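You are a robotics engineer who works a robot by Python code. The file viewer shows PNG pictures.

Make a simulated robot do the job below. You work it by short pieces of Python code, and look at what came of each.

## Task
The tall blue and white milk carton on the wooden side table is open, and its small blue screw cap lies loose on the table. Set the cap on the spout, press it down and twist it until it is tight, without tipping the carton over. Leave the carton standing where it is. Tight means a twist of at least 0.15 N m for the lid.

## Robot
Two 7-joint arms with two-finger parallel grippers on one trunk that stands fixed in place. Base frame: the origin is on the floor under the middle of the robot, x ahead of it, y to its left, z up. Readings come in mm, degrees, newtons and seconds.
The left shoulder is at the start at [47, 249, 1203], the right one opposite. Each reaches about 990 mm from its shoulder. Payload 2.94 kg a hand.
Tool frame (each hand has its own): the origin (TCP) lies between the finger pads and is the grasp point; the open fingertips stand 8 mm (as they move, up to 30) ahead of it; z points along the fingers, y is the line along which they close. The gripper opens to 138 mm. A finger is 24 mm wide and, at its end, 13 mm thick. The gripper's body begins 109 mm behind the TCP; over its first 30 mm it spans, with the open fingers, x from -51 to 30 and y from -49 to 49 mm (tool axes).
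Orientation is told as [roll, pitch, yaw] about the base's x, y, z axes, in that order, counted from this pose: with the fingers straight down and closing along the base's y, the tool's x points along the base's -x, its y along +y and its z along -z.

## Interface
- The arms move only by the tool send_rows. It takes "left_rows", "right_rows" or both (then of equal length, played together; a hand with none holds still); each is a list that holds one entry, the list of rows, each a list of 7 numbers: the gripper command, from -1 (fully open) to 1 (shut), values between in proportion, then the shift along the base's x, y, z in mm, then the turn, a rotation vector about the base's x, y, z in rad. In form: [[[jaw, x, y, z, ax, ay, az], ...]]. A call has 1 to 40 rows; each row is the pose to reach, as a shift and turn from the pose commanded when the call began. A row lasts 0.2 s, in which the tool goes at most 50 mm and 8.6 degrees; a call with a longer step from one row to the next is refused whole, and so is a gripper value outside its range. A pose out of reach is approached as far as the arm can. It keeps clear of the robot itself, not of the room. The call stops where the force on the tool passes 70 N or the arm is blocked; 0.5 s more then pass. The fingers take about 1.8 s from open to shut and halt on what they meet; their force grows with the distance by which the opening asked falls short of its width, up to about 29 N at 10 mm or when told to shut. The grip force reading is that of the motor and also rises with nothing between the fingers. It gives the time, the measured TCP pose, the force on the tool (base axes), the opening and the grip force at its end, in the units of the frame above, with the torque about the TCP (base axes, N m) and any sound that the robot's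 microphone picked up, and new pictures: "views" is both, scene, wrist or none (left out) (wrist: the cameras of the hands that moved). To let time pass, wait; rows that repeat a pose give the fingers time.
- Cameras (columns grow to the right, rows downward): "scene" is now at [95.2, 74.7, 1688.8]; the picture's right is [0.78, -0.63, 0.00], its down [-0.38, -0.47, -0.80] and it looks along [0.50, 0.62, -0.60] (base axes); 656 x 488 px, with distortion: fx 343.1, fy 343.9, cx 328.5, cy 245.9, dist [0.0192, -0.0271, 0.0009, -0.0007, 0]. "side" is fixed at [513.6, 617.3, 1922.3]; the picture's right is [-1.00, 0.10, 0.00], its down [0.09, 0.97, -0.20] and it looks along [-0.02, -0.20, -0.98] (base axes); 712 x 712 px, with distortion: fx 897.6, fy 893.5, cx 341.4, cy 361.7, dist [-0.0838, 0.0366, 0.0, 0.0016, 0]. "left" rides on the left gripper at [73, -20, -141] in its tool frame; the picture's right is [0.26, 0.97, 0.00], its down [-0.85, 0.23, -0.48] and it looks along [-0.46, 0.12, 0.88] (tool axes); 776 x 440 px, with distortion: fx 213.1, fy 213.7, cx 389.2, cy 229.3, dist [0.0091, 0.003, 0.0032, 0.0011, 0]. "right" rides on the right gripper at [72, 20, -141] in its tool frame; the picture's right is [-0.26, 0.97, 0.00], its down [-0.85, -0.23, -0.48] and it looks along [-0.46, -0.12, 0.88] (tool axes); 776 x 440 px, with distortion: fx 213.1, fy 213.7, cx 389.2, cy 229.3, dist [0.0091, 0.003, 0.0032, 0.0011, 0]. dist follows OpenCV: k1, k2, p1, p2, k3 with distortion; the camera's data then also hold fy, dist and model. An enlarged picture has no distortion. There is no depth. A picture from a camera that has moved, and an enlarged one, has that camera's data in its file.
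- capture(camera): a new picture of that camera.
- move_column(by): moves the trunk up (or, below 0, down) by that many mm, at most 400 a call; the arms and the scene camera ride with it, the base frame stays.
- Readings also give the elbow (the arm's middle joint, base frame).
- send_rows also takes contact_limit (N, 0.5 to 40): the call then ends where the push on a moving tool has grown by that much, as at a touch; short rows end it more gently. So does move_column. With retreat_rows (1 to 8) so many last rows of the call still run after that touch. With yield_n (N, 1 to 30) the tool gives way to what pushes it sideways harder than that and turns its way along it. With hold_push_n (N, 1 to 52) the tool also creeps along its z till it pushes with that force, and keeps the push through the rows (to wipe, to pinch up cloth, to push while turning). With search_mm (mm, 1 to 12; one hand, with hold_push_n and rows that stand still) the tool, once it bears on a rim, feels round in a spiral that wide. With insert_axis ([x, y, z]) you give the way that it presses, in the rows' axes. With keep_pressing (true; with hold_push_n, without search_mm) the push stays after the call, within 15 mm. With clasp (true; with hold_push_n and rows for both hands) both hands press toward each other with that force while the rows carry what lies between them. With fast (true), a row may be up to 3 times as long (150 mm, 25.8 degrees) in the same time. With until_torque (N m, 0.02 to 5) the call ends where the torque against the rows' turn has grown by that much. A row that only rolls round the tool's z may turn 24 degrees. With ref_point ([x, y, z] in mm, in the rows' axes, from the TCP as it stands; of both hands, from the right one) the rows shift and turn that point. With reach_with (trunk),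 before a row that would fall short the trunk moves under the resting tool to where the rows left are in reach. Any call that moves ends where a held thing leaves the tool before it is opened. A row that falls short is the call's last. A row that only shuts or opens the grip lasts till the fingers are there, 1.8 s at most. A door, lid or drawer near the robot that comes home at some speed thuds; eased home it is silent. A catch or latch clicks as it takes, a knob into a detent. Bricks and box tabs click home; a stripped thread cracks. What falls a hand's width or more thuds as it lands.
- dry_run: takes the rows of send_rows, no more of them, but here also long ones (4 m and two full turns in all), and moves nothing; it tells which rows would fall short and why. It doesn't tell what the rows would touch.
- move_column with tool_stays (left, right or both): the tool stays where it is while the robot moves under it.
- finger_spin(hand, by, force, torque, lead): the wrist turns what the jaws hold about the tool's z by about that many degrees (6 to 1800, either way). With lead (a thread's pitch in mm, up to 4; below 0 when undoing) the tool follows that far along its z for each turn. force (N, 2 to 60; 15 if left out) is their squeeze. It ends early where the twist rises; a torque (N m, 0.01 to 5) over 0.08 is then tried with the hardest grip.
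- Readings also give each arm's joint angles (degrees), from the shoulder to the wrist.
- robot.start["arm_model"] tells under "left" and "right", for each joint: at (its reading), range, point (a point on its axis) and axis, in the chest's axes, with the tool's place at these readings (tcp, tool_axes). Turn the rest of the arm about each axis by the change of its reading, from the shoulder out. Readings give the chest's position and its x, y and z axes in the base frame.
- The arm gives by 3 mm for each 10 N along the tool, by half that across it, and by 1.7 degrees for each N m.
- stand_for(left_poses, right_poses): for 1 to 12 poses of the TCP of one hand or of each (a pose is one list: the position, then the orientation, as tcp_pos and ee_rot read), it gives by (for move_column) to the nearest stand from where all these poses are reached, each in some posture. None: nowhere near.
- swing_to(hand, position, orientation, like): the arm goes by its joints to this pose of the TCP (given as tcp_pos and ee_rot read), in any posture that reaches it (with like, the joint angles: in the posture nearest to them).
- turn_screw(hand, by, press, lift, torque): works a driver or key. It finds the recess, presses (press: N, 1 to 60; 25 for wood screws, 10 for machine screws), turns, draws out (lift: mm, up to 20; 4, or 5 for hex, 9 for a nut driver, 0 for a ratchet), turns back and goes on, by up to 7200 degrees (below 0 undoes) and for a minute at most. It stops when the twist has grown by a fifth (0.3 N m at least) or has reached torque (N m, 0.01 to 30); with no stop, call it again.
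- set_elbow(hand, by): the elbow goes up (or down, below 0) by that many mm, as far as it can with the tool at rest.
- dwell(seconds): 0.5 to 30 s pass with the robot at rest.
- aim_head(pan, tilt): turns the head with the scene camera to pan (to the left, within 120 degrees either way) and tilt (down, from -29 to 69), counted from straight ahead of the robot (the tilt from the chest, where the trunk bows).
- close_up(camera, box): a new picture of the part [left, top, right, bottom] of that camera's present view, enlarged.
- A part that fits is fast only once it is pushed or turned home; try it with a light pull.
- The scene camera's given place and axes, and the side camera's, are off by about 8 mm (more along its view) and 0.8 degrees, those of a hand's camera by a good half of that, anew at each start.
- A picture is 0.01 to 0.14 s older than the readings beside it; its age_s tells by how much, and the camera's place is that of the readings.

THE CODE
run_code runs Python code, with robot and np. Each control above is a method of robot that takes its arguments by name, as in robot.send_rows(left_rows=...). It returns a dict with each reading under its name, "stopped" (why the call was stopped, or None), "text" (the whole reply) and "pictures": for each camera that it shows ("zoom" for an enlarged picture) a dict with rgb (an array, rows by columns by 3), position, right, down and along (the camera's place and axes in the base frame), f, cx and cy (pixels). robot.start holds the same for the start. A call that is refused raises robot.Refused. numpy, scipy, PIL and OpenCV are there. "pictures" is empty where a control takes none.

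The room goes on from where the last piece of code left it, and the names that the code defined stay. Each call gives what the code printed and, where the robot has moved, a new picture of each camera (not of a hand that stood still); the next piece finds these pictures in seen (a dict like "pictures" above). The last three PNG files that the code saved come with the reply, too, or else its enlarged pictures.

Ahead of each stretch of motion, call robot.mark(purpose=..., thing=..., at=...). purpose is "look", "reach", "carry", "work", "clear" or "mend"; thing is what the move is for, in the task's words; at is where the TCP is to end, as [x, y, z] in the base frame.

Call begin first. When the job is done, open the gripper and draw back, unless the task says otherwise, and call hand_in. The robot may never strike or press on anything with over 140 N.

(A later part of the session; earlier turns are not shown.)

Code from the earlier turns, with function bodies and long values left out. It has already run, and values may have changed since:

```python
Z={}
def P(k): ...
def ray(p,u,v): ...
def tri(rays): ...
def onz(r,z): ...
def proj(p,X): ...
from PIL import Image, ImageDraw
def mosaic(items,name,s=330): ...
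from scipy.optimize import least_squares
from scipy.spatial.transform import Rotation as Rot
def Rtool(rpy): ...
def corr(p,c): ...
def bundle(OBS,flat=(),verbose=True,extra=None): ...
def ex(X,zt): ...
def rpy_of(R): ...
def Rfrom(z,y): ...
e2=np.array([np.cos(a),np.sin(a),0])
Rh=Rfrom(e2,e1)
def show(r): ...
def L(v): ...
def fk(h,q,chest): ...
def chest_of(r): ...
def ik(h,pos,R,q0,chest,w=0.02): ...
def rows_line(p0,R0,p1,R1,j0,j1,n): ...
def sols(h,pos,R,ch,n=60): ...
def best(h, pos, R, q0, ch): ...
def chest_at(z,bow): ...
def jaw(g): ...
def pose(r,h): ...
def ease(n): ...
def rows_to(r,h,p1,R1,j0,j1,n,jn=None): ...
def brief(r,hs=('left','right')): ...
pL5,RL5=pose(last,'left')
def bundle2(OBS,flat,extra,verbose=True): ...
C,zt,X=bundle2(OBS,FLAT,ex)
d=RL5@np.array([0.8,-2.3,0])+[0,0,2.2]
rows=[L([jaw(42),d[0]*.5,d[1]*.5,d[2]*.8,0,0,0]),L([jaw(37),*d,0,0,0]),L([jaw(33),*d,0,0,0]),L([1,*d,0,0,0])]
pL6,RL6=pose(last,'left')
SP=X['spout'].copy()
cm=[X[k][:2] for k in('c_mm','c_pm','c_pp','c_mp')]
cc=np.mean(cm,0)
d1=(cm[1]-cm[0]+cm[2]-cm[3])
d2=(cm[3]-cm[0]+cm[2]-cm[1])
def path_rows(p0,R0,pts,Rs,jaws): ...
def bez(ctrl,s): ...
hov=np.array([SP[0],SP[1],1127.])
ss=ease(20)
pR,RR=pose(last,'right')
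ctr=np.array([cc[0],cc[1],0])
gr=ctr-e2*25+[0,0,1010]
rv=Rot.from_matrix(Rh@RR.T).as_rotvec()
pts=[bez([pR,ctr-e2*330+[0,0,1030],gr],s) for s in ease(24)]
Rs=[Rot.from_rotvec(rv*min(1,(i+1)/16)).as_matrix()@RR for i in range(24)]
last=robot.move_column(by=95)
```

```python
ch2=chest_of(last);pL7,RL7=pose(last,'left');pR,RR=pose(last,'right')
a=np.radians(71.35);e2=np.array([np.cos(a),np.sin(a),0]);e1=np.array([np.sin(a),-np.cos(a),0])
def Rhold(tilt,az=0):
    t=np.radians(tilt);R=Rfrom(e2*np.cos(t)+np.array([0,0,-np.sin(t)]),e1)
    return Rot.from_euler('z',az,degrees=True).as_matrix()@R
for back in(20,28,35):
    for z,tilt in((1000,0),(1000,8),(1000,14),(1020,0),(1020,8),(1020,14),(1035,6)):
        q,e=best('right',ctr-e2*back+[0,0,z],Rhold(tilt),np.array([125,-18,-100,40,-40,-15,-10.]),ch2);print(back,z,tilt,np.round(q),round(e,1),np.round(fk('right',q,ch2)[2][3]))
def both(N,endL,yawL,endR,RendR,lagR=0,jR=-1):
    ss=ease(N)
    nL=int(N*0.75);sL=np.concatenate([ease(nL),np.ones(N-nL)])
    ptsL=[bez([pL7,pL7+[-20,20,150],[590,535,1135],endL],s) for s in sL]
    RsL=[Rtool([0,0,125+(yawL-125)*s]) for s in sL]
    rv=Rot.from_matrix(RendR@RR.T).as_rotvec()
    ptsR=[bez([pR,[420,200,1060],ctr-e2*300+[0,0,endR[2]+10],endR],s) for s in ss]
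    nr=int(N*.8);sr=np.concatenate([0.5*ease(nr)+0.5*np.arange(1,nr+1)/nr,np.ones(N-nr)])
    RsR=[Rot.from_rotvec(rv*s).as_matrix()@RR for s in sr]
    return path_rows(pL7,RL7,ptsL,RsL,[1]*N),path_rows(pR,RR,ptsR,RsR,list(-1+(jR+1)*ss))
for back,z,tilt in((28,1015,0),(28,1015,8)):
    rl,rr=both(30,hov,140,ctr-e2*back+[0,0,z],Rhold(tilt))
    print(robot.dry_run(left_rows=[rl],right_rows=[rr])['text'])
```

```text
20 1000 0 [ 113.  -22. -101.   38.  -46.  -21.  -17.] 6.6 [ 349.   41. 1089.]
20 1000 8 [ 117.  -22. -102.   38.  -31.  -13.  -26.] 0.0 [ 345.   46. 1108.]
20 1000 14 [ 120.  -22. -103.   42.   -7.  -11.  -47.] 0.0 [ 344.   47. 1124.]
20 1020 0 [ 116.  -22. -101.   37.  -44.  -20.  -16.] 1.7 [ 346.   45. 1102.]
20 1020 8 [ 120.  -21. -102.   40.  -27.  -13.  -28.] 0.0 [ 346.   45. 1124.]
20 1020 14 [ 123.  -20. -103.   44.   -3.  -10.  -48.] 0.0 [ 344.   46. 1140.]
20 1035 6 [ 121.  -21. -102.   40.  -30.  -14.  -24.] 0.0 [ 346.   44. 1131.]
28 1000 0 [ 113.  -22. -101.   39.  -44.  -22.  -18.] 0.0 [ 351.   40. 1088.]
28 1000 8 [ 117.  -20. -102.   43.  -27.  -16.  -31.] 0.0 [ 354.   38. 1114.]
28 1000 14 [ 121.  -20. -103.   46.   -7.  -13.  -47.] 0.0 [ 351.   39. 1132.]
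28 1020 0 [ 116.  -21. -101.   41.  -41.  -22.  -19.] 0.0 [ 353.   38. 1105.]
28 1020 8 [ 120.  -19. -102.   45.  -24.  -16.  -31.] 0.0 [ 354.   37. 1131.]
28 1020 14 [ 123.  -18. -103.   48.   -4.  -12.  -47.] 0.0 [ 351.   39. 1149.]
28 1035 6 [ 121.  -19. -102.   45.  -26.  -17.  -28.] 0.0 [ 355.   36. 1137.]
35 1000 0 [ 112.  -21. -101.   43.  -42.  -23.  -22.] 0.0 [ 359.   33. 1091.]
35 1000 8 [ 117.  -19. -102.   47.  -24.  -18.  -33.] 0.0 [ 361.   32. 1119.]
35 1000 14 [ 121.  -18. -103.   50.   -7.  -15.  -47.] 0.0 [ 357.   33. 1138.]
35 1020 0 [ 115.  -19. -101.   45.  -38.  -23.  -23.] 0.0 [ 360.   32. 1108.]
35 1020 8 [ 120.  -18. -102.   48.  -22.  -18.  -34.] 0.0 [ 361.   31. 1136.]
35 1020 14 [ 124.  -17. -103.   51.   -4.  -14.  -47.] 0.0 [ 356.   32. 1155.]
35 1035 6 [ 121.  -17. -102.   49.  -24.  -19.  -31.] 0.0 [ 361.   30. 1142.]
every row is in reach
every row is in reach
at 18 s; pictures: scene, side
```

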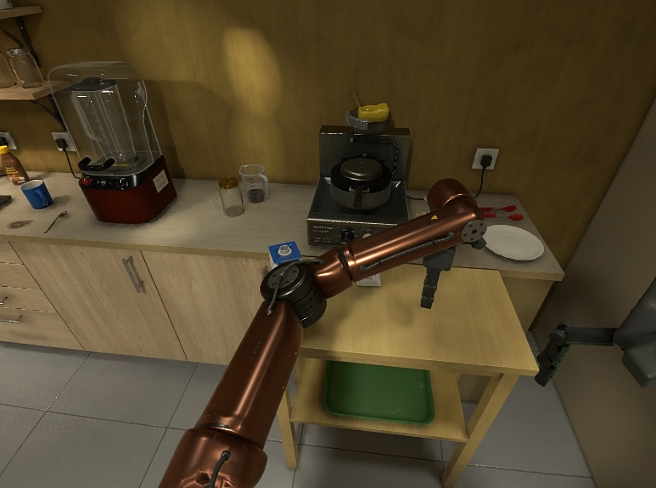

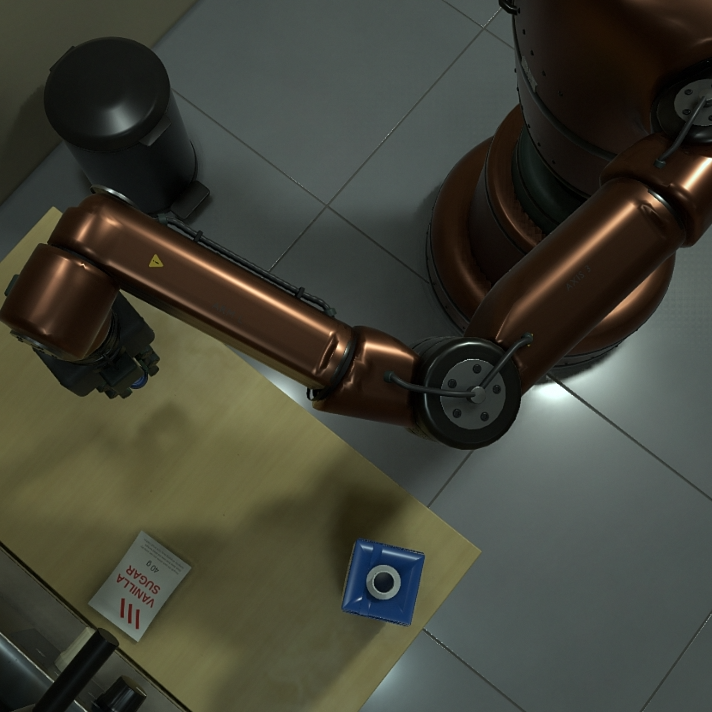

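```python
endR=ctr-e2*28+[0,0,1012];RH=Rhold(6)
N=28
rl,rr=both(N,hov,150,endR,RH,jR=jaw(104))
for a_,b_ in zip(rl,rr):
    pl=pL7+a_[1:4];pr=pR+b_[1:4];v=pr-ctr
    print(np.round(pl),round(np.linalg.norm((pl-ctr)[:2])),'| R e1,e2,z',round(v@e1,1),round(v@e2),round(pr[2]),'rot left',round(np.degrees(np.linalg.norm(np.array(b_[4:])-rr[-1][4:])),1),'gap',round((1-b_[0])*69))
st=lambda rows:(np.max(np.linalg.norm(np.diff(np.vstack([np.zeros(7),rows])[:,1:4],axis=0),axis=1)),np.degrees(np.max(np.linalg.norm(np.diff(np.vstack([np.zeros(7),rows])[:,4:],axis=0),axis=1))))
print(st(rl),st(rr))
dr=robot.dry_run(left_rows=[rl],right_rows=[rr])['text'];print(dr)
if dr.startswith('every'):
    robot.mark(purpose='carry',thing='small blue screw cap to the spout; the right hand goes to steady the milk carton',at=L(hov))
    last=robot.send_rows(left_rows=[rl],right_rows=[rr]);brief(last)
```

```text
[722. 397. 975.] 350 | R e1,e2,z 229.6 -577 1203 rot left 125.5 gap 138
[721. 399. 984.] 348 | R e1,e2,z 225.0 -572 1198 rot left 121.4 gap 138
[719. 401. 996.] 345 | R e1,e2,z 217.7 -565 1191 rot left 116.8 gap 137
[ 715.  405. 1011.] 339 | R e1,e2,z 208.1 -555 1182 rot left 111.5 gap 136
[ 709.  411. 1029.] 330 | R e1,e2,z 196.4 -543 1170 rot left 105.7 gap 135
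[ 701.  420. 1046.] 319 | R e1,e2,z 183.2 -529 1158 rot left 99.5 gap 134
[ 690.  430. 1063.] 304 | R e1,e2,z 168.6 -513 1144 rot left 92.9 gap 133
[ 677.  444. 1079.] 285 | R e1,e2,z 153.3 -495 1131 rot left 86.0 gap 131
[ 662.  460. 1093.] 263 | R e1,e2,z 137.4 -475 1117 rot left 78.9 gap 130
[ 644.  478. 1104.] 238 | R e1,e2,z 121.4 -454 1103 rot left 71.7 gap 128
[ 625.  497. 1113.] 210 | R e1,e2,z 105.6 -431 1091 rot left 64.4 gap 126
[ 605.  518. 1120.] 181 | R e1,e2,z 90.3 -406 1079 rot left 57.1 gap 125
[ 584.  539. 1124.] 151 | R e1,e2,z 75.8 -381 1068 rot left 49.9 gap 123
[ 563.  560. 1127.] 122 | R e1,e2,z 62.4 -353 1058 rot left 42.8 gap 121
[ 543.  580. 1128.] 94 | R e1,e2,z 50.1 -325 1049 rot left 35.9 gap 119
[ 525.  598. 1129.] 68 | R e1,e2,z 39.3 -296 1042 rot left 29.3 gap 117
[ 508.  614. 1129.] 45 | R e1,e2,z 29.8 -266 1035 rot left 23.1 gap 116
[ 495.  627. 1128.] 26 | R e1,e2,z 21.9 -236 1030 rot left 17.3 gap 114
[ 485.  637. 1128.] 12 | R e1,e2,z 15.4 -205 1025 rot left 12.0 gap 112
[ 478.  644. 1127.] 3 | R e1,e2,z 10.2 -175 1022 rot left 7.4 gap 111
[ 476.  646. 1127.] 0 | R e1,e2,z 6.4 -146 1019 rot left 3.3 gap 109
[ 476.  646. 1127.] 0 | R e1,e2,z 3.7 -119 1017 rot left 0.0 gap 108
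[ 476.  646. 1127.] 0 | R e1,e2,z 1.9 -94 1015 rot left 0.0 gap 107
[ 476.  646. 1127.] 0 | R e1,e2,z 0.8 -72 1014 rot left 0.0 gap 106
[ 476.  646. 1127.] 0 | R e1,e2,z 0.3 -54 1013 rot left 0.0 gap 105
[ 476.  646. 1127.] 0 | R e1,e2,z 0.1 -40 1012 rot left 0.0 gap 104
[ 476.  646. 1127.] 0 | R e1,e2,z 0.0 -31 1012 rot left 0.0 gap 104
[ 476.  646. 1127.] 0 | R e1,e2,z 0.0 -28 1012 rot left 0.0 gap 104
(np.float64(30.06656536296178), np.float64(1.7843645394665888)) (np.float64(32.11342618765718), np.float64(7.306126412712395))
every row is in reach
stopped None clock 24.7
left_tcp_pos: [476.4, 645.2, 1127.0]
left_ee_rot: [0.2, -0.4, 149.9]
left_ft_force: [0.3, 1.0, 0.6]
left_wrist_torque: [-0.03, 0.0, -0.01]
left_finger_gap: 27.5
left_grasp_force: 29.0
left_joint angles: [111.1, 105.6, -77.4, 85.9, 107.1, -114.5, 157.5]
left_elbow: [155.8, 588.4, 1237.5]
right_tcp_pos: [466.6, 619.8, 1015.4]
right_ee_rot: [1.6, 84.2, -107.2]
right_ft_force: [0.9, -0.2, 0.3]
right_wrist_torque: [0.03, 0.04, 0.03]
right_finger_gap: 104.0
right_grasp_force: 0.0
right_joint angles: [127.8, -20.6, -114.3, 43.7, -31.8, -19.8, -5.8]
right_elbow: [332.1, 50.0, 1160.1]
left joints allow a turn about the tool's z of: [330.0, -10.0]
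right joints allow a turn about the tool's z of: [260.0, -190.0]
trunk travel left (down, up): [-260.0, 474.0]
chest position: [55.6, 2.7, 1090.5]
at 25 s; pictures: scene, right, left, side
```

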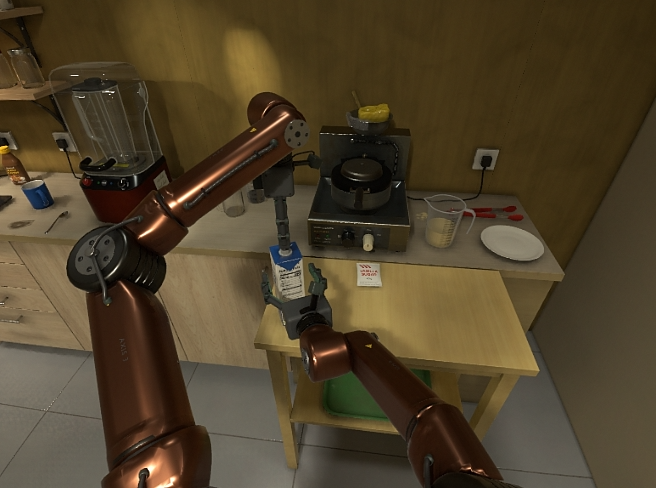

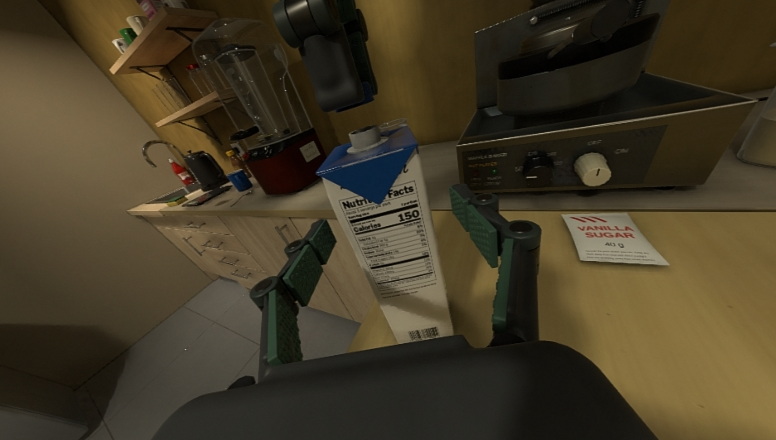

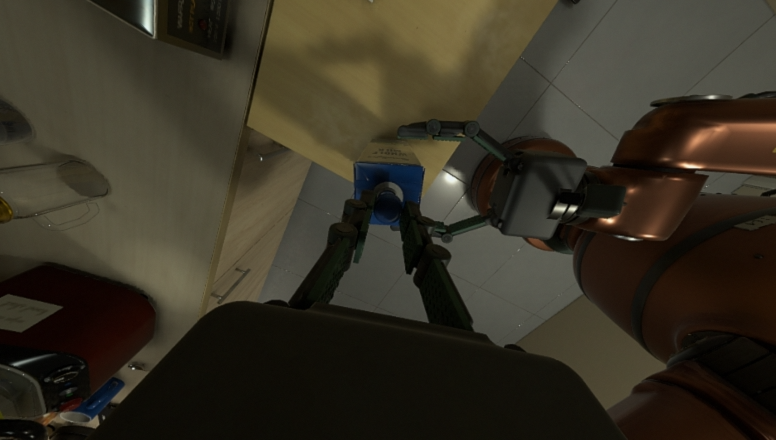

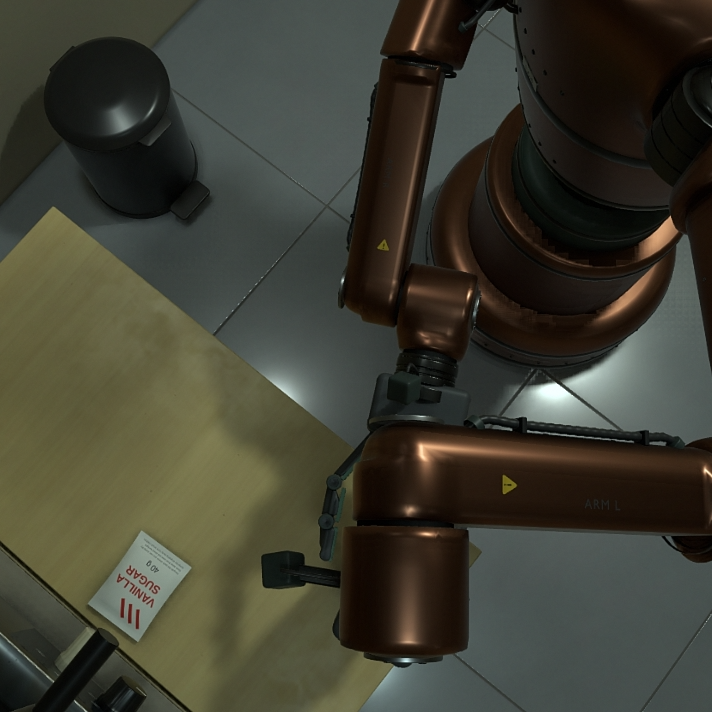

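```python
Z['right_8carton']=robot.close_up(camera='right',box=[270,80,470,193])
Z['right_8wide']=robot.close_up(camera='right',box=[270,150,550,350])
Z['left_8carton']=robot.close_up(camera='left',box=[310,145,470,236])
```

```text
at 25 s; pictures: 133_zoom.png, 134_zoom.png, 135_zoom.png
```

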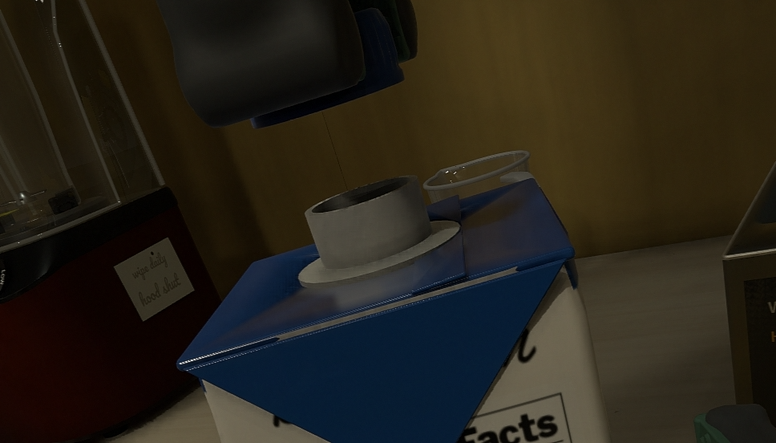

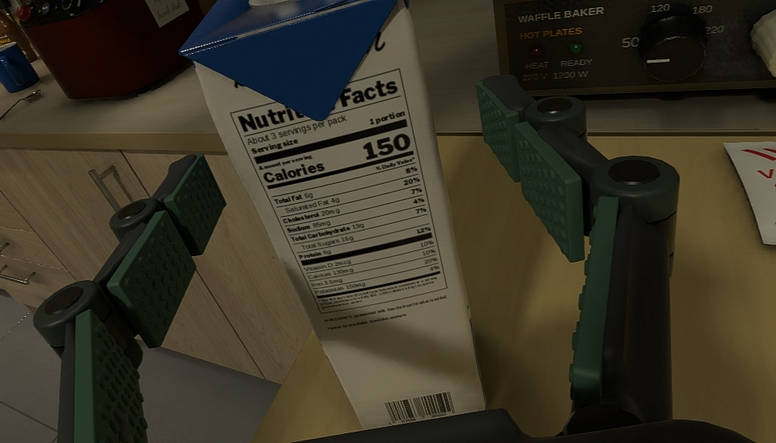

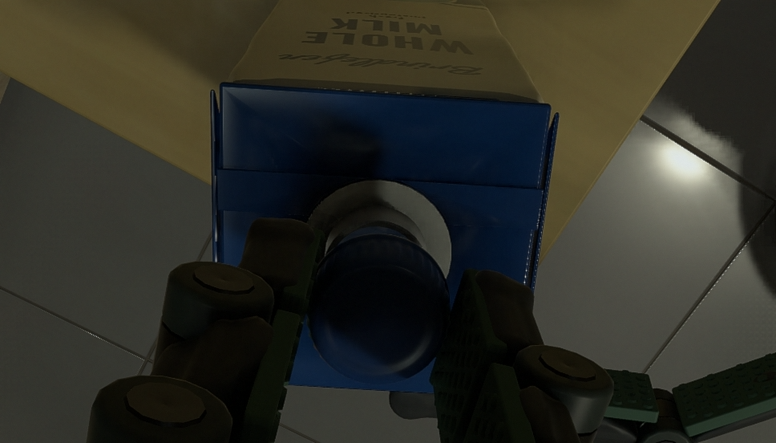

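```python
pL8,RL8=pose(last,'left');pR8,RR8=pose(last,'right')
pc=corr(P('right_8carton'),C['right']);pw=corr(P('right_8wide'),C['right'])
for n,uv in(('c_mm',(178,364)),('c_pm',(574,250)),('c_mp',(253,262)),('c_pp',(534,180)),('spout',(362,194))):
    print(n,proj(pc,X[n]),uv,'tool',RR8.T@(X[n]-pR8))
def onplane(r,p,n):
    o,d=r;return o+d*((p-o)@n)/(d@n)
tips=[RR8.T@(onplane(ray(pw,*uv),pR8+RR8[:,0]*12,RR8[:,0])-pR8) for uv in((203,155),(476,83))];print('tips',tips)
ends=[RR8.T@(onplane(ray(pc,*uv),X['c_mm']-e2*1,e2)-pR8) for uv in((178,364),(574,250))];print('top edge',ends)
for uvs in(((228,160),(438,140)),((262,220),(449,200)),((290,275),(460,260))):
    print('body',[RR8.T@(onplane(ray(pw,*uv),X['c_mm']+e2*2,e2)-pR8) for uv in uvs])
# spout and cap in the right view
sp=[onplane(ray(pc,*uv),SP,e2) for uv in((305,211),(417,178))];cp_=[onplane(ray(pc,*uv),SP,e2) for uv in((252,126),(404,79))]
fl=[onplane(ray(pc,*uv),SP,e2) for uv in((299,276),(460,226))]
for nm,pp in(('spout',sp),('cap foot',cp_),('flange',fl)): print(nm,[(round((p-SP)@e1,2),round(p[2],1)) for p in pp],round((pp[0]+pp[1]-2*SP)@e1/2,2))
pl=corr(P('left_8carton'),C['left'])
for n,uv in(('c_pm',(551,104)),('c_pp',(220,83)),('spout',(0,0))): print(n,proj(pl,X[n]),uv)
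```

```text
c_mm [186.07 351.1 ] (178, 364) tool [ 51.45 -31.85 -10.8 ]
c_pm [604.91 232.17] (574, 250) tool [ 51.2   33.51 -10.11]
c_mp [260.5 248.1] (253, 262) tool [ 58.84 -31.7   55.03]
c_pp [551.79 164.4 ] (534, 180) tool [58.16 33.52 55.18]
spout [375.77 172.59] (362, 194) tool [66.84  0.75 20.99]
tips [array([ 12.  , -48.93,   9.16]), array([12.  , 46.63, 11.48])]
top edge [array([ 50.08, -33.54, -11.67]), array([ 50.21,  28.58, -11.53])]
body [array([ 13.71, -35.74,  -4.97]), array([ 2.5 , 29.75, -3.67])]
body [array([-12.14, -34.07,  -2.34]), array([-21.82,  29.82,  -1.2 ])]
body [array([-40.13, -33.38,   0.5 ]), array([-50.96,  29.9 ,   1.76])]
spout [(np.float64(-14.06), np.float64(1077.2)), (np.float64(6.67), np.float64(1077.1))] -3.69
cap foot [(np.float64(-17.86), np.float64(1092.0)), (np.float64(8.87), np.float64(1091.8))] -4.5
flange [(np.float64(-19.15), np.float64(1067.0)), (np.float64(11.9), np.float64(1067.5))] -3.63
c_pm [555.87 109.05] (551, 104)
c_pp [228.62  87.39] (220, 83)
spout [384.05 274.28] (0, 0)
at 25 s; pictures: none, as the robot has not moved
```

```python
d=RR8[:,1]*-0.5
rows=[L([jaw(g),*d,0,0,0]) for g in(88,76,70,62,62)]
robot.mark(purpose='reach',thing='milk carton (steady it)',at=L(pR8+d))
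last=robot.send_rows(right_rows=[rows]);brief(last)
Z['right_9carton']=robot.close_up(camera='right',box=[300,88,430,162])
Z['left_9carton']=robot.close_up(camera='left',box=[330,155,450,230])
```

```text
stopped None clock 26.6
left_tcp_pos: [476.4, 645.3, 1127.0]
left_ee_rot: [0.2, -0.4, 149.9]
left_ft_force: [-0.5, -0.3, -0.3]
left_mean force: [-0.13, -0.1, 0.0]
left_wrist_torque: [-0.02, 0.02, -0.03]
left_finger_gap: 27.5
left_grasp_force: 29.1
left_joint angles: [111.2, 105.7, -77.3, 85.9, 107.1, -114.5, 157.5]
left_elbow: [155.8, 588.4, 1237.5]
right_tcp_pos: [466.4, 619.5, 1015.3]
right_ee_rot: [1.2, 84.0, -107.5]
right_ft_force: [0.5, 1.7, 0.0]
right_mean force: [0.39, 0.77, 0.25]
right_wrist_torque: [0.03, -0.04, -0.06]
right_finger_gap: 67.1
right_grasp_force: 14.5
right_joint angles: [128.0, -20.4, -114.3, 44.0, -31.5, -19.7, -6.0]
right_elbow: [336.4, 50.9, 1164.0]
right joints allow a turn about the tool's z of: [260.0, -190.0]
trunk travel left (down, up): [-260.0, 474.0]
chest position: [55.7, 3.0, 1090.5]
at 27 s; pictures: scene, right, side, 137_zoom.png, 138_zoom.png
```

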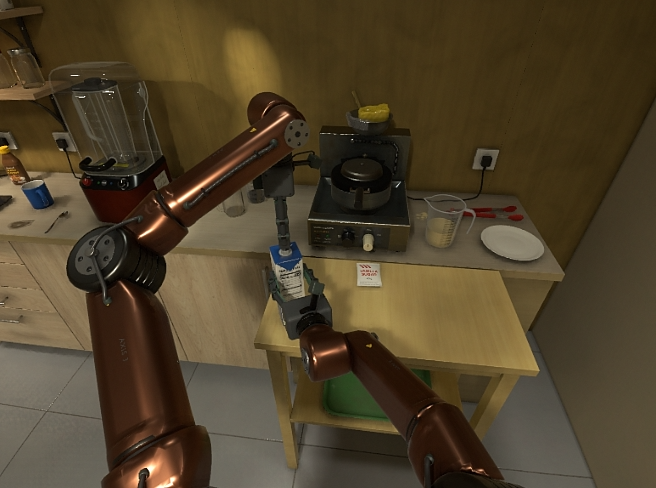

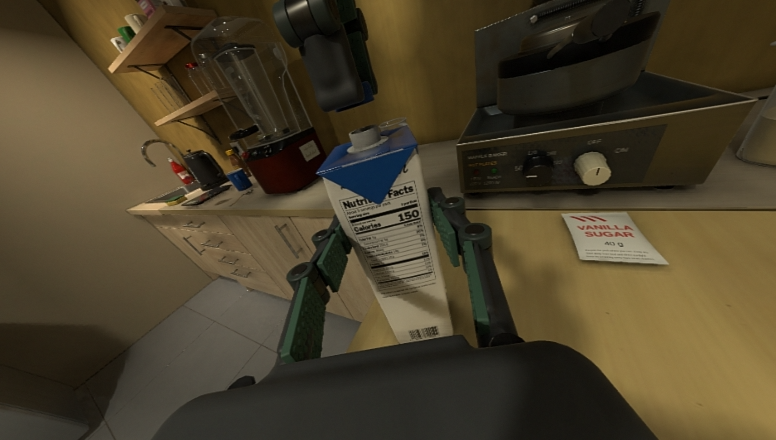

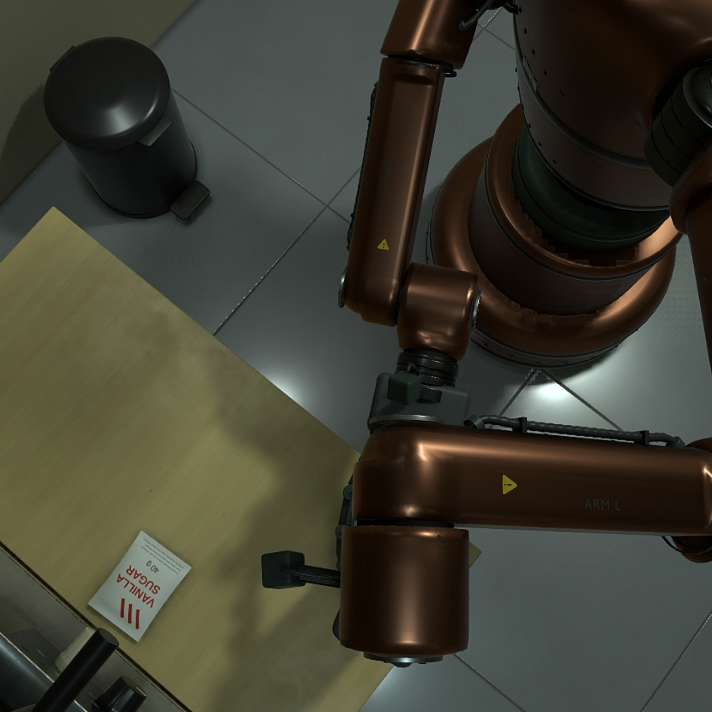

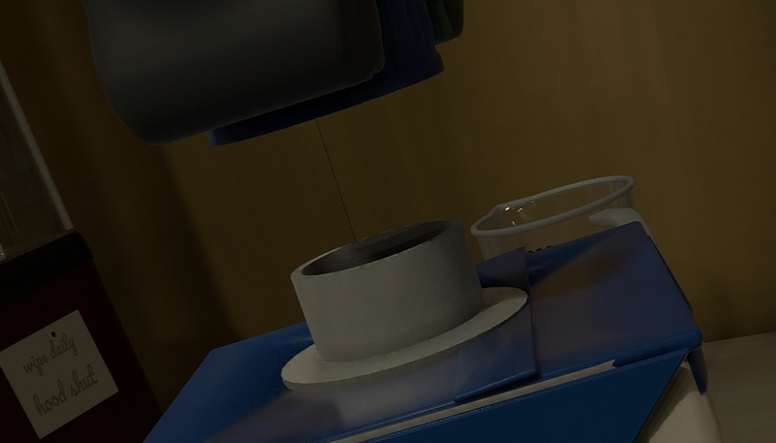

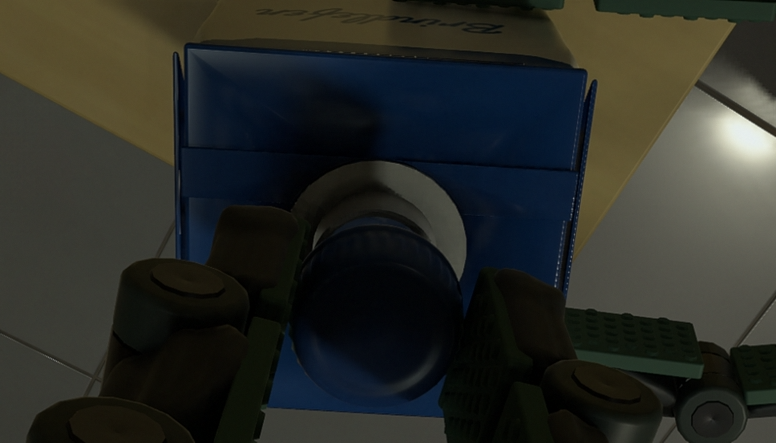

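```python
pL9,RL9=pose(last,'left')
pc=corr(P('right_9carton'),C['right']);pl=corr(P('left_9carton'),C['left'])
S2=SP+e2*4
sp=[onplane(ray(pc,*uv),S2,e2) for uv in((290,275),(464,222))];cp_=[onplane(ray(pc,*uv),S2,e2) for uv in((212,144),(444,70))]
fl=[onplane(ray(pc,*uv),S2,e2) for uv in((281,375),(528,295))]
for nm,pp in(('spout',sp),('cap foot',cp_),('flange',fl)): print(nm,[(round((p-SP)@e1,2),round(p[2],1)) for p in pp],round((pp[0]+pp[1]-2*SP)@e1/2,2))
def circ(p,uvs,z):
    pts=np.array([onz(ray(p,*uv),z)[:2] for uv in uvs])
    s=least_squares(lambda c:np.linalg.norm(pts-c[:2],axis=1)-c[2],[*pts.mean(0),13]);return s.x,np.abs(s.fun).max()
import cv2
from scipy import ndimage as ni
img=P('left_9carton')['rgb'].astype(float)
g=ni.gaussian_filter(img[...,0],0.7)
# outer edge of the white flange
pts=[]
for ang in np.radians(np.arange(-140,5,6)):
    t=np.arange(72,105,0.25);u=378+t*np.cos(ang);v=250+t*np.sin(ang)
    pr=ni.map_coordinates(g,[v,u],order=1);k=np.argmin(np.gradient(pr));pts.append((u[k],v[k]))
zfoot=pL9[2]-32.5
for dz in(24,25,26):
    c,e=circ(pl,pts,zfoot-dz);print('flange',dz,c,e)
cf,e=circ(pl,[(376,226),(330,240),(420,239),(461,290),(296,290)],zfoot+0.7);print('cap foot (rough)',cf,e)
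p7=corr(P('left_7cap'),C['left'])
c7,e=circ(p7,[(376,138),(464,222),(315,161),(440,163),(299,185)],pL7[2]-31.8);ct=RL7.T@(np.array([*c7[:2],pL7[2]-31.8])-pL7);print('cap in tool',ct,c7[2],e)
capw=pL9+RL9@ct;print('cap now',capw)
c,e=circ(pl,pts,zfoot-25);off=np.array([*(c[:2]-capw[:2]),0]);print('spout minus cap: e1,e2',off@e1,off@e2)
im=Image.fromarray(np.clip(img*2.2,0,255).astype(np.uint8));dd=ImageDraw.Draw(im)
for u,v in pts: dd.ellipse([u-1,v-1,u+1,v+1],fill=(255,0,0))
for cen,rad,col in((capw,13.65,(0,255,0)),(np.array([*c[:2],zfoot-15]),10.7,(255,255,0))):
    for a_ in np.linspace(0,6.28,60):
        u,v=proj(pl,cen+rad*np.array([np.cos(a_),np.sin(a_),0]));dd.point([u,v],fill=col)
im.crop((230,130,530,420)).resize((900,870),Image.BICUBIC).save('chk.png')
```

```text
spout [(np.float64(-13.22), np.float64(1076.2)), (np.float64(8.51), np.float64(1076.3))] -2.36
cap foot [(np.float64(-16.74), np.float64(1091.4)), (np.float64(10.76), np.float64(1091.5))] -2.99
flange [(np.float64(-18.48), np.float64(1065.6)), (np.float64(13.69), np.float64(1066.5))] -2.39
flange 24 [477.32 647.13  16.01] 0.11385410420248121
flange 25 [476.97 647.23  16.09] 0.11439992927066633
flange 26 [476.62 647.33  16.16] 0.11494575432663012
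cap foot (rough) [476.76 646.53  13.21] 0.23302234092252583
cap in tool [ 1.29 -0.34 31.8 ] 13.396257641935847 0.1286741189457068
cap now [ 477.44  644.96 1095.19]
spout minus cap: e1,e2 -1.175129318265227 1.9960954307839354
at 27 s; pictures: chk.png
```

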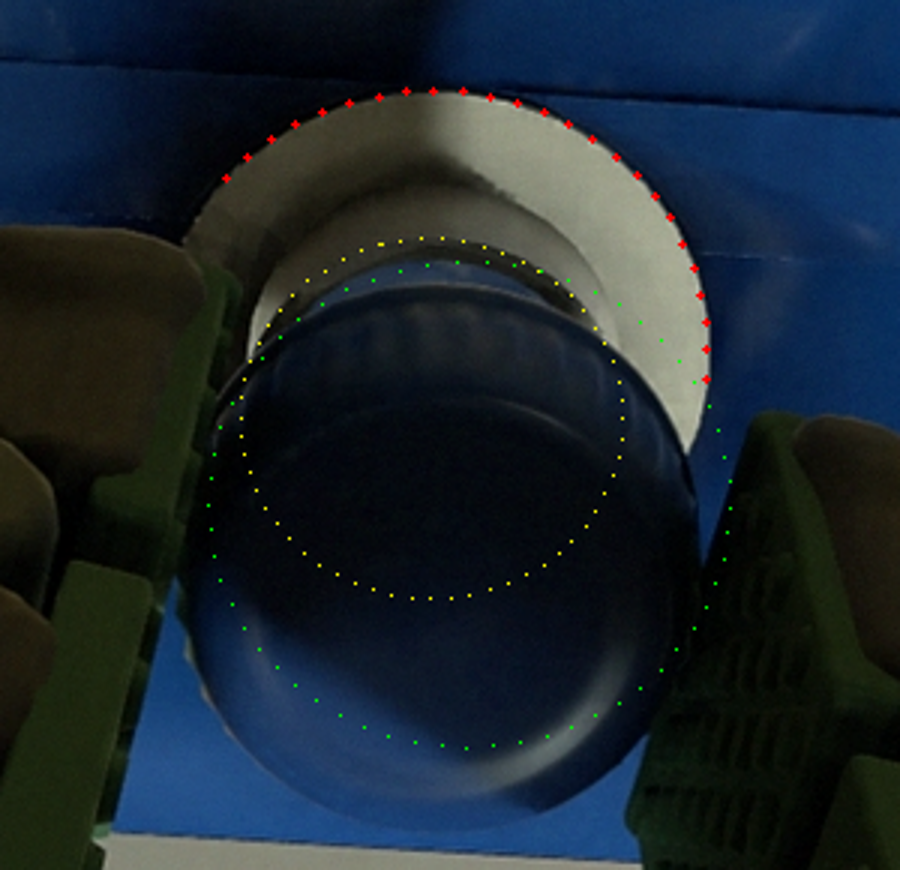

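```python
for k,p0,R0 in(('left_5cap',pL5,RL5),('left_7cap',pL7,RL7),('left_8carton',pL8,RL8),('left_9carton',pL9,RL9)):
    p=P(k);print(k,R0.T@(p['position']-p0),R0.T@p['along'],np.round(R0.T@p['right'],4),p['f'],p['cx'],p['cy'])
a7,a9=P('left_7cap'),P('left_9carton')
def m79(u,v): return ((u-a7['cx'])/a7['f']*a9['f']+a9['cx'],(v-a7['cy'])/a7['f']*a9['f']+a9['cy'])
# cap outline in picture 7 (blue against wood)
i7=a7['rgb'].astype(float);g7=ni.gaussian_filter(i7[...,0]+i7[...,1],0.7)
cp7=[]
for ang in np.radians(np.arange(-140,-8,6)):
    t=np.arange(75,100,0.25);u=378+t*np.cos(ang);v=226+t*np.sin(ang)
    pr=ni.map_coordinates(g7,[v,u],order=1);k=np.argmax(np.gradient(pr));cp7.append((u[k],v[k]))
cp9=[m79(*x) for x in cp7]
cf,e=circ(pl,cp9,zfoot+0.5);print('cap foot',cf,e)
c,e=circ(pl,pts,zfoot-25);off=np.array([*(c[:2]-cf[:2]),0]);print('spout minus cap',off,'e1,e2',off@e1,off@e2)
im=Image.fromarray(np.clip(img*2.2,0,255).astype(np.uint8)).crop((230,130,530,420)).resize((900,870),Image.BICUBIC);dd=ImageDraw.Draw(im)
for u,v in cp9: u=(u+.5-230)*3;v=(v+.5-130)*3;dd.ellipse([u-2,v-2,u+2,v+2],fill=(0,255,0))
im.save('chk.png')
```

```text
left_5cap [  72.97  -19.05 -142.21] [-0.46  0.13  0.88] [ 0.26  0.97 -0.  ] 1272.5 383.7 354.6
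left_7cap [  73.54  -19.07 -141.6 ] [-0.46  0.12  0.88] [0.26 0.96 0.  ] 1272.5 383.7 354.6
left_8carton [  72.42  -20.21 -142.78] [-0.46  0.12  0.88] [ 0.26  0.97 -0.  ] 1033.6 384.7 409.3
left_9carton [  72.51  -20.26 -142.78] [-0.46  0.12  0.88] [ 0.26  0.97 -0.  ] 1258.2 383.7 438.5
cap foot [476.87 646.91  13.54] 0.050467841698928595
spout minus cap [0.09 0.32 0.  ] e1,e2 -0.014466158964978148 0.33541055500007005
at 27 s; pictures: chk.png
```

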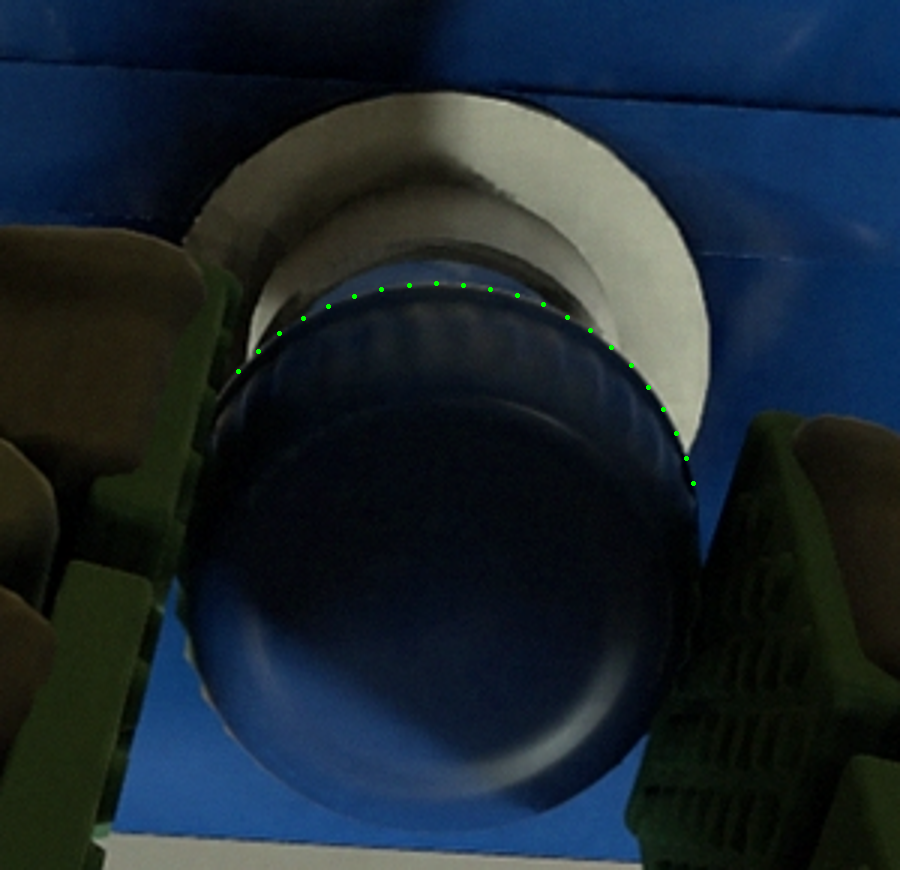

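```python
d=0.4*e1+0.3*e2
zs=[3,7,11,13.5]+list(np.arange(15,26.1,1.0))
rows=[L([1,d[0]*min(1,z/7),d[1]*min(1,z/7),-z,0,0,0]) for z in zs]
robot.mark(purpose='carry',thing='small blue screw cap onto the spout',at=L(pL9+d+[0,0,-20]))
last=robot.send_rows(left_rows=[rows],contact_limit=4);brief(last)
Z['right_10carton']=robot.close_up(camera='right',box=[300,88,430,162])
Z['left_10carton']=robot.close_up(camera='left',box=[330,155,450,230])
```

```text
stopped stopped in row 14 (left hand): the force on the tool changed by as much as was asked; the commanded pose now lies on the row's line, as far along as the tool got clock 29.8
left_tcp_pos: [475.4, 646.7, 1107.8]
left_ee_rot: [0.1, 0.1, 149.9]
left_ft_force: [-0.1, -1.1, -0.9]
left_wrist_torque: [-0.14, 0.08, 0.02]
left_finger_gap: 27.5
left_grasp_force: 28.8
left_joint angles: [109.0, 107.1, -78.0, 88.2, 107.6, -111.3, 157.6]
left_elbow: [147.3, 592.8, 1233.9]
right_tcp_pos: [466.4, 619.5, 1015.3]
right_ee_rot: [1.4, 83.9, -107.3]
right_ft_force: [-1.3, -0.7, 1.2]
right_wrist_torque: [-0.06, 0.01, 0.03]
right_finger_gap: 67.1
right_grasp_force: 14.6
right_joint angles: [128.0, -20.5, -114.3, 43.9, -31.4, -19.5, -6.0]
right_elbow: [335.0, 48.3, 1161.0]
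left joints allow a turn about the tool's z of: [330.0, -10.0]
trunk travel left (down, up): [-261.0, 473.0]
chest position: [55.7, 2.7, 1090.5]
stopped in row 14 (left hand): the force on the tool changed by as much as was asked; the commanded pose now lies on the row's line, as far along as the tool got
at 30 s; pictures: scene, left, side, 141_zoom.png, 142_zoom.png
```

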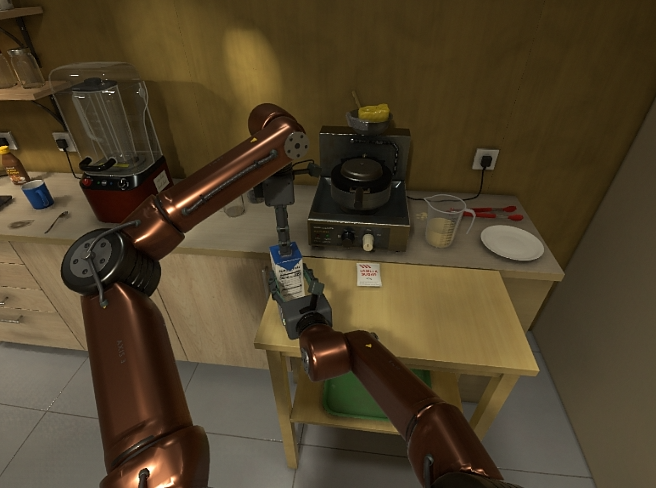

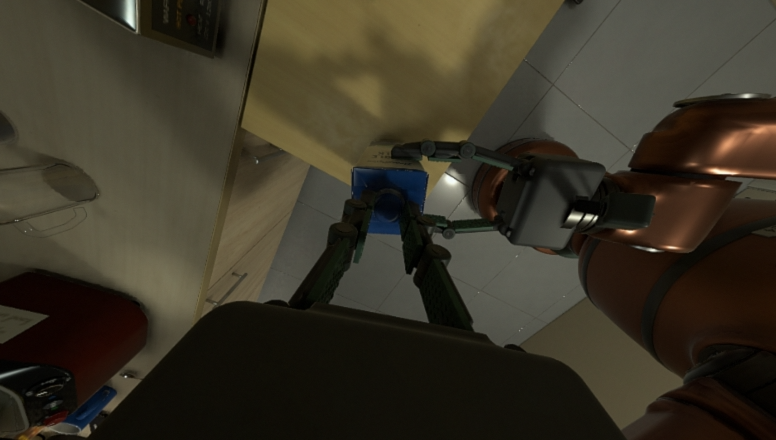

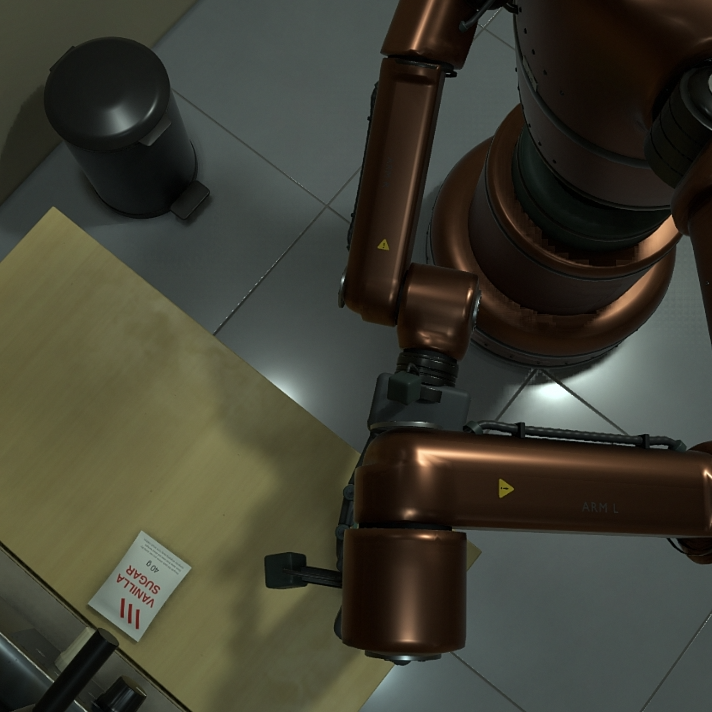

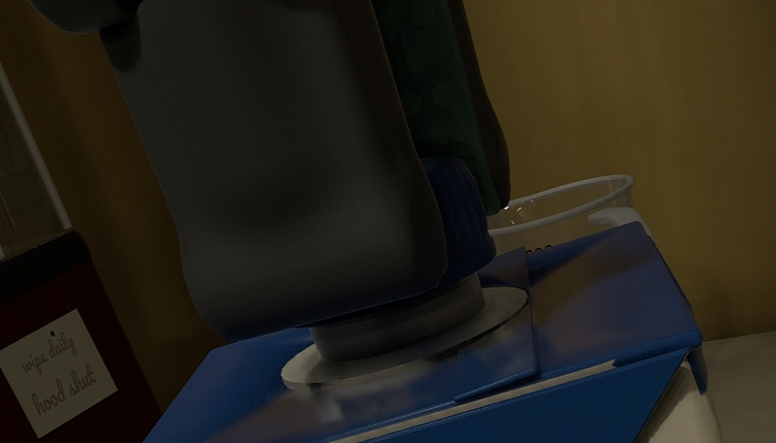

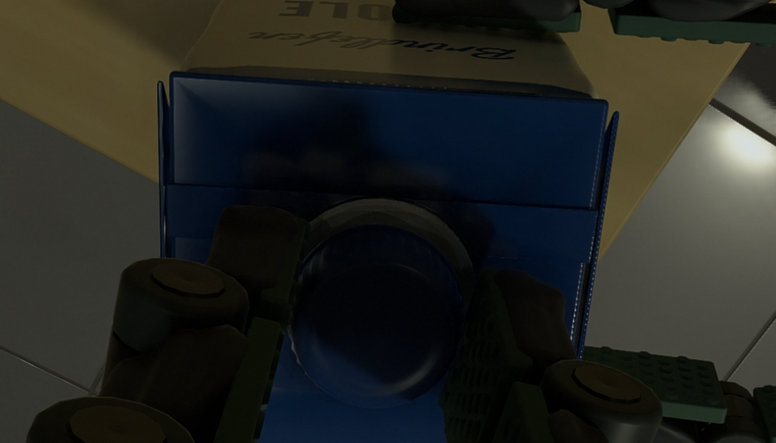

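```python
steps=[4,7]+[8.5]*28+[7,6,6,6,6,6,6,5,5,5]
angs=np.cumsum(steps);print(angs[-1])
rows=[L([1,0,0,0,0,0,-np.radians(a_)]) for a_ in angs]
dr=robot.dry_run(left_rows=[rows])['text'];print(dr)
if dr.startswith('every'):
    robot.mark(purpose='work',thing='small blue screw cap (press down and twist tight)',at=L(np.array(last['left_tcp_pos'])+[0,0,-3]))
    last=robot.send_rows(left_rows=[rows],hold_push_n=9,until_torque=0.12);brief(last)
    Z['right_11carton']=robot.close_up(camera='right',box=[300,88,430,162])
    Z['left_11carton']=robot.close_up(camera='left',box=[330,155,450,230])
```

```text
307.0
every row is in reach
stopped stopped in row 33 (left hand): the torque grew by the amount asked; the commanded pose is now the measured one clock 36.8
left_tcp_pos: [475.5, 646.5, 1105.3]
left_ee_rot: [0.7, -0.1, -104.6]
left_ft_force: [-1.5, -0.6, -0.6]
left_wrist_torque: [-0.04, -0.03, -0.19]
left_finger_gap: 27.5
left_grasp_force: 28.7
left_joint angles: [94.1, 107.6, -62.6, 88.7, 107.9, -110.9, -96.7]
left_elbow: [144.7, 595.1, 1226.6]
right_tcp_pos: [466.5, 619.6, 1015.4]
right_ee_rot: [1.2, 83.8, -107.5]
right_ft_force: [1.3, 0.5, -0.3]
right_wrist_torque: [-0.04, 0.0, 0.08]
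right_finger_gap: 67.1
right_grasp_force: 14.3
right_joint angles: [127.7, -20.4, -113.9, 43.7, -32.4, -19.1, -5.7]
right_elbow: [337.5, 48.3, 1164.9]
left joints allow a turn about the tool's z of: [70.0, -260.0]
trunk travel left (down, up): [-261.0, 473.0]
chest position: [55.8, 2.7, 1090.4]
stopped in row 33 (left hand): the torque grew by the amount asked; the commanded pose is now the measured one
at 37 s; pictures: scene, left, side, 146_zoom.png, 147_zoom.png
```

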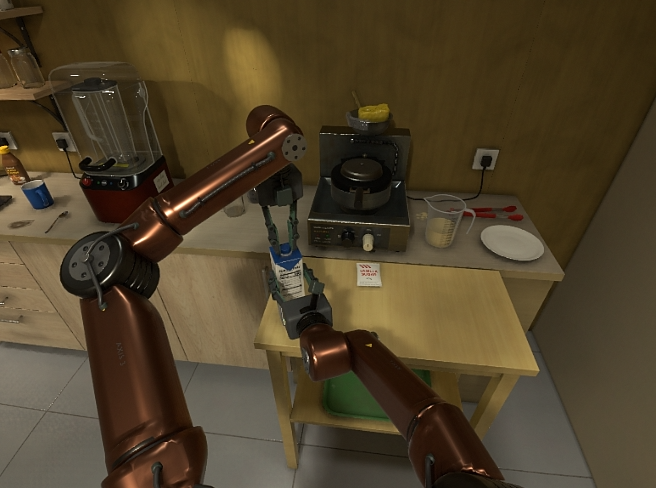

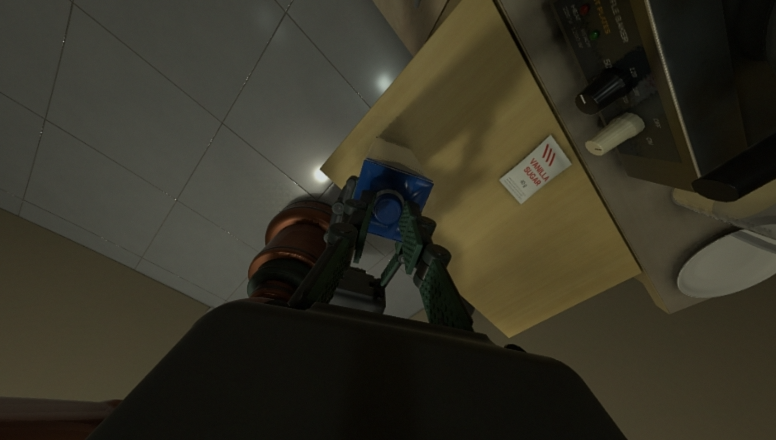

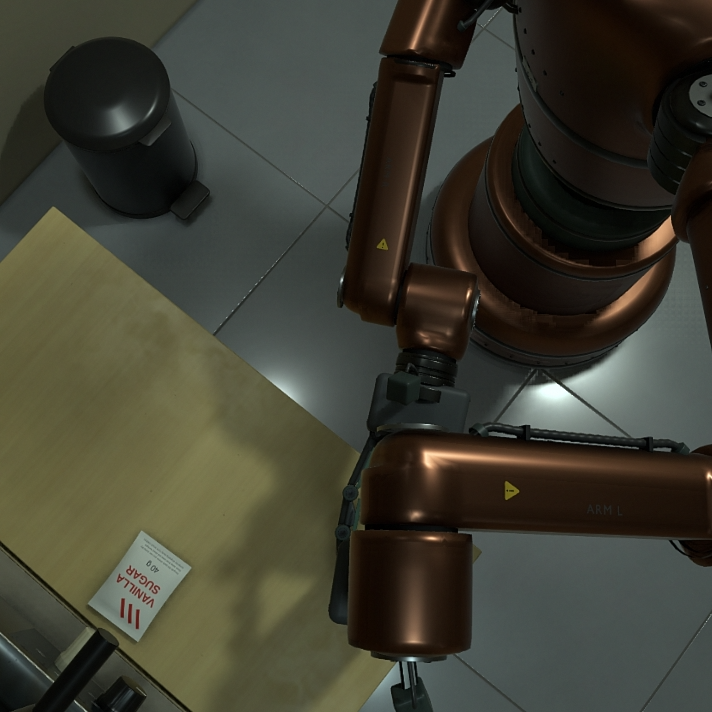

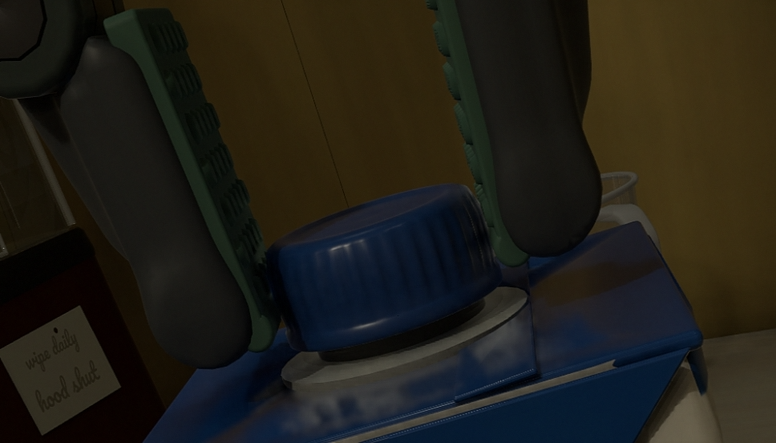

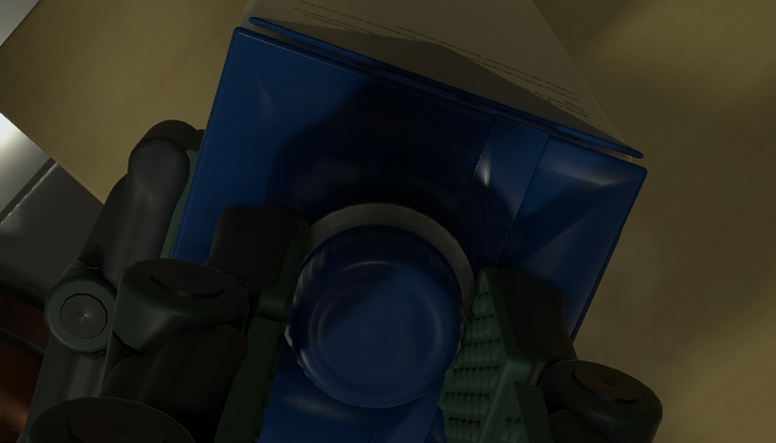

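```python
rows=[L([1,0,0,0,0,0,-np.radians(a_)]) for a_ in(1,2,3,4,5,5)]
robot.mark(purpose='work',thing='small blue screw cap (press down and twist tight)',at=L(last['left_tcp_pos']))
last=robot.send_rows(left_rows=[rows],hold_push_n=9,until_torque=0.52);brief(last)
Z['right_12carton']=robot.close_up(camera='right',box=[300,88,430,162])
```

```text
stopped None clock 38.2
left_tcp_pos: [475.0, 646.3, 1105.3]
left_ee_rot: [1.2, 0.2, -108.9]
left_ft_force: [0.7, -0.8, 9.1]
left_wrist_torque: [-0.09, 0.02, 0.23]
left_finger_gap: 27.5
left_grasp_force: 29.1
left_joint angles: [93.7, 108.0, -62.4, 89.1, 108.0, -110.2, -101.0]
left_elbow: [140.5, 595.6, 1229.6]
right_tcp_pos: [466.2, 619.5, 1015.3]
right_ee_rot: [1.5, 83.8, -107.4]
right_ft_force: [0.4, 0.2, -0.1]
right_wrist_torque: [0.03, -0.02, -0.19]
right_finger_gap: 67.1
right_grasp_force: 14.2
right_joint angles: [128.2, -20.7, -114.6, 43.8, -30.7, -19.6, -6.3]
right_elbow: [332.8, 51.4, 1159.0]
left joints allow a turn about the tool's z of: [70.0, -270.0]
trunk travel left (down, up): [-261.0, 473.0]
chest position: [54.8, -0.9, 1090.5]
at 38 s; pictures: scene, left, side, 150_zoom.png
```

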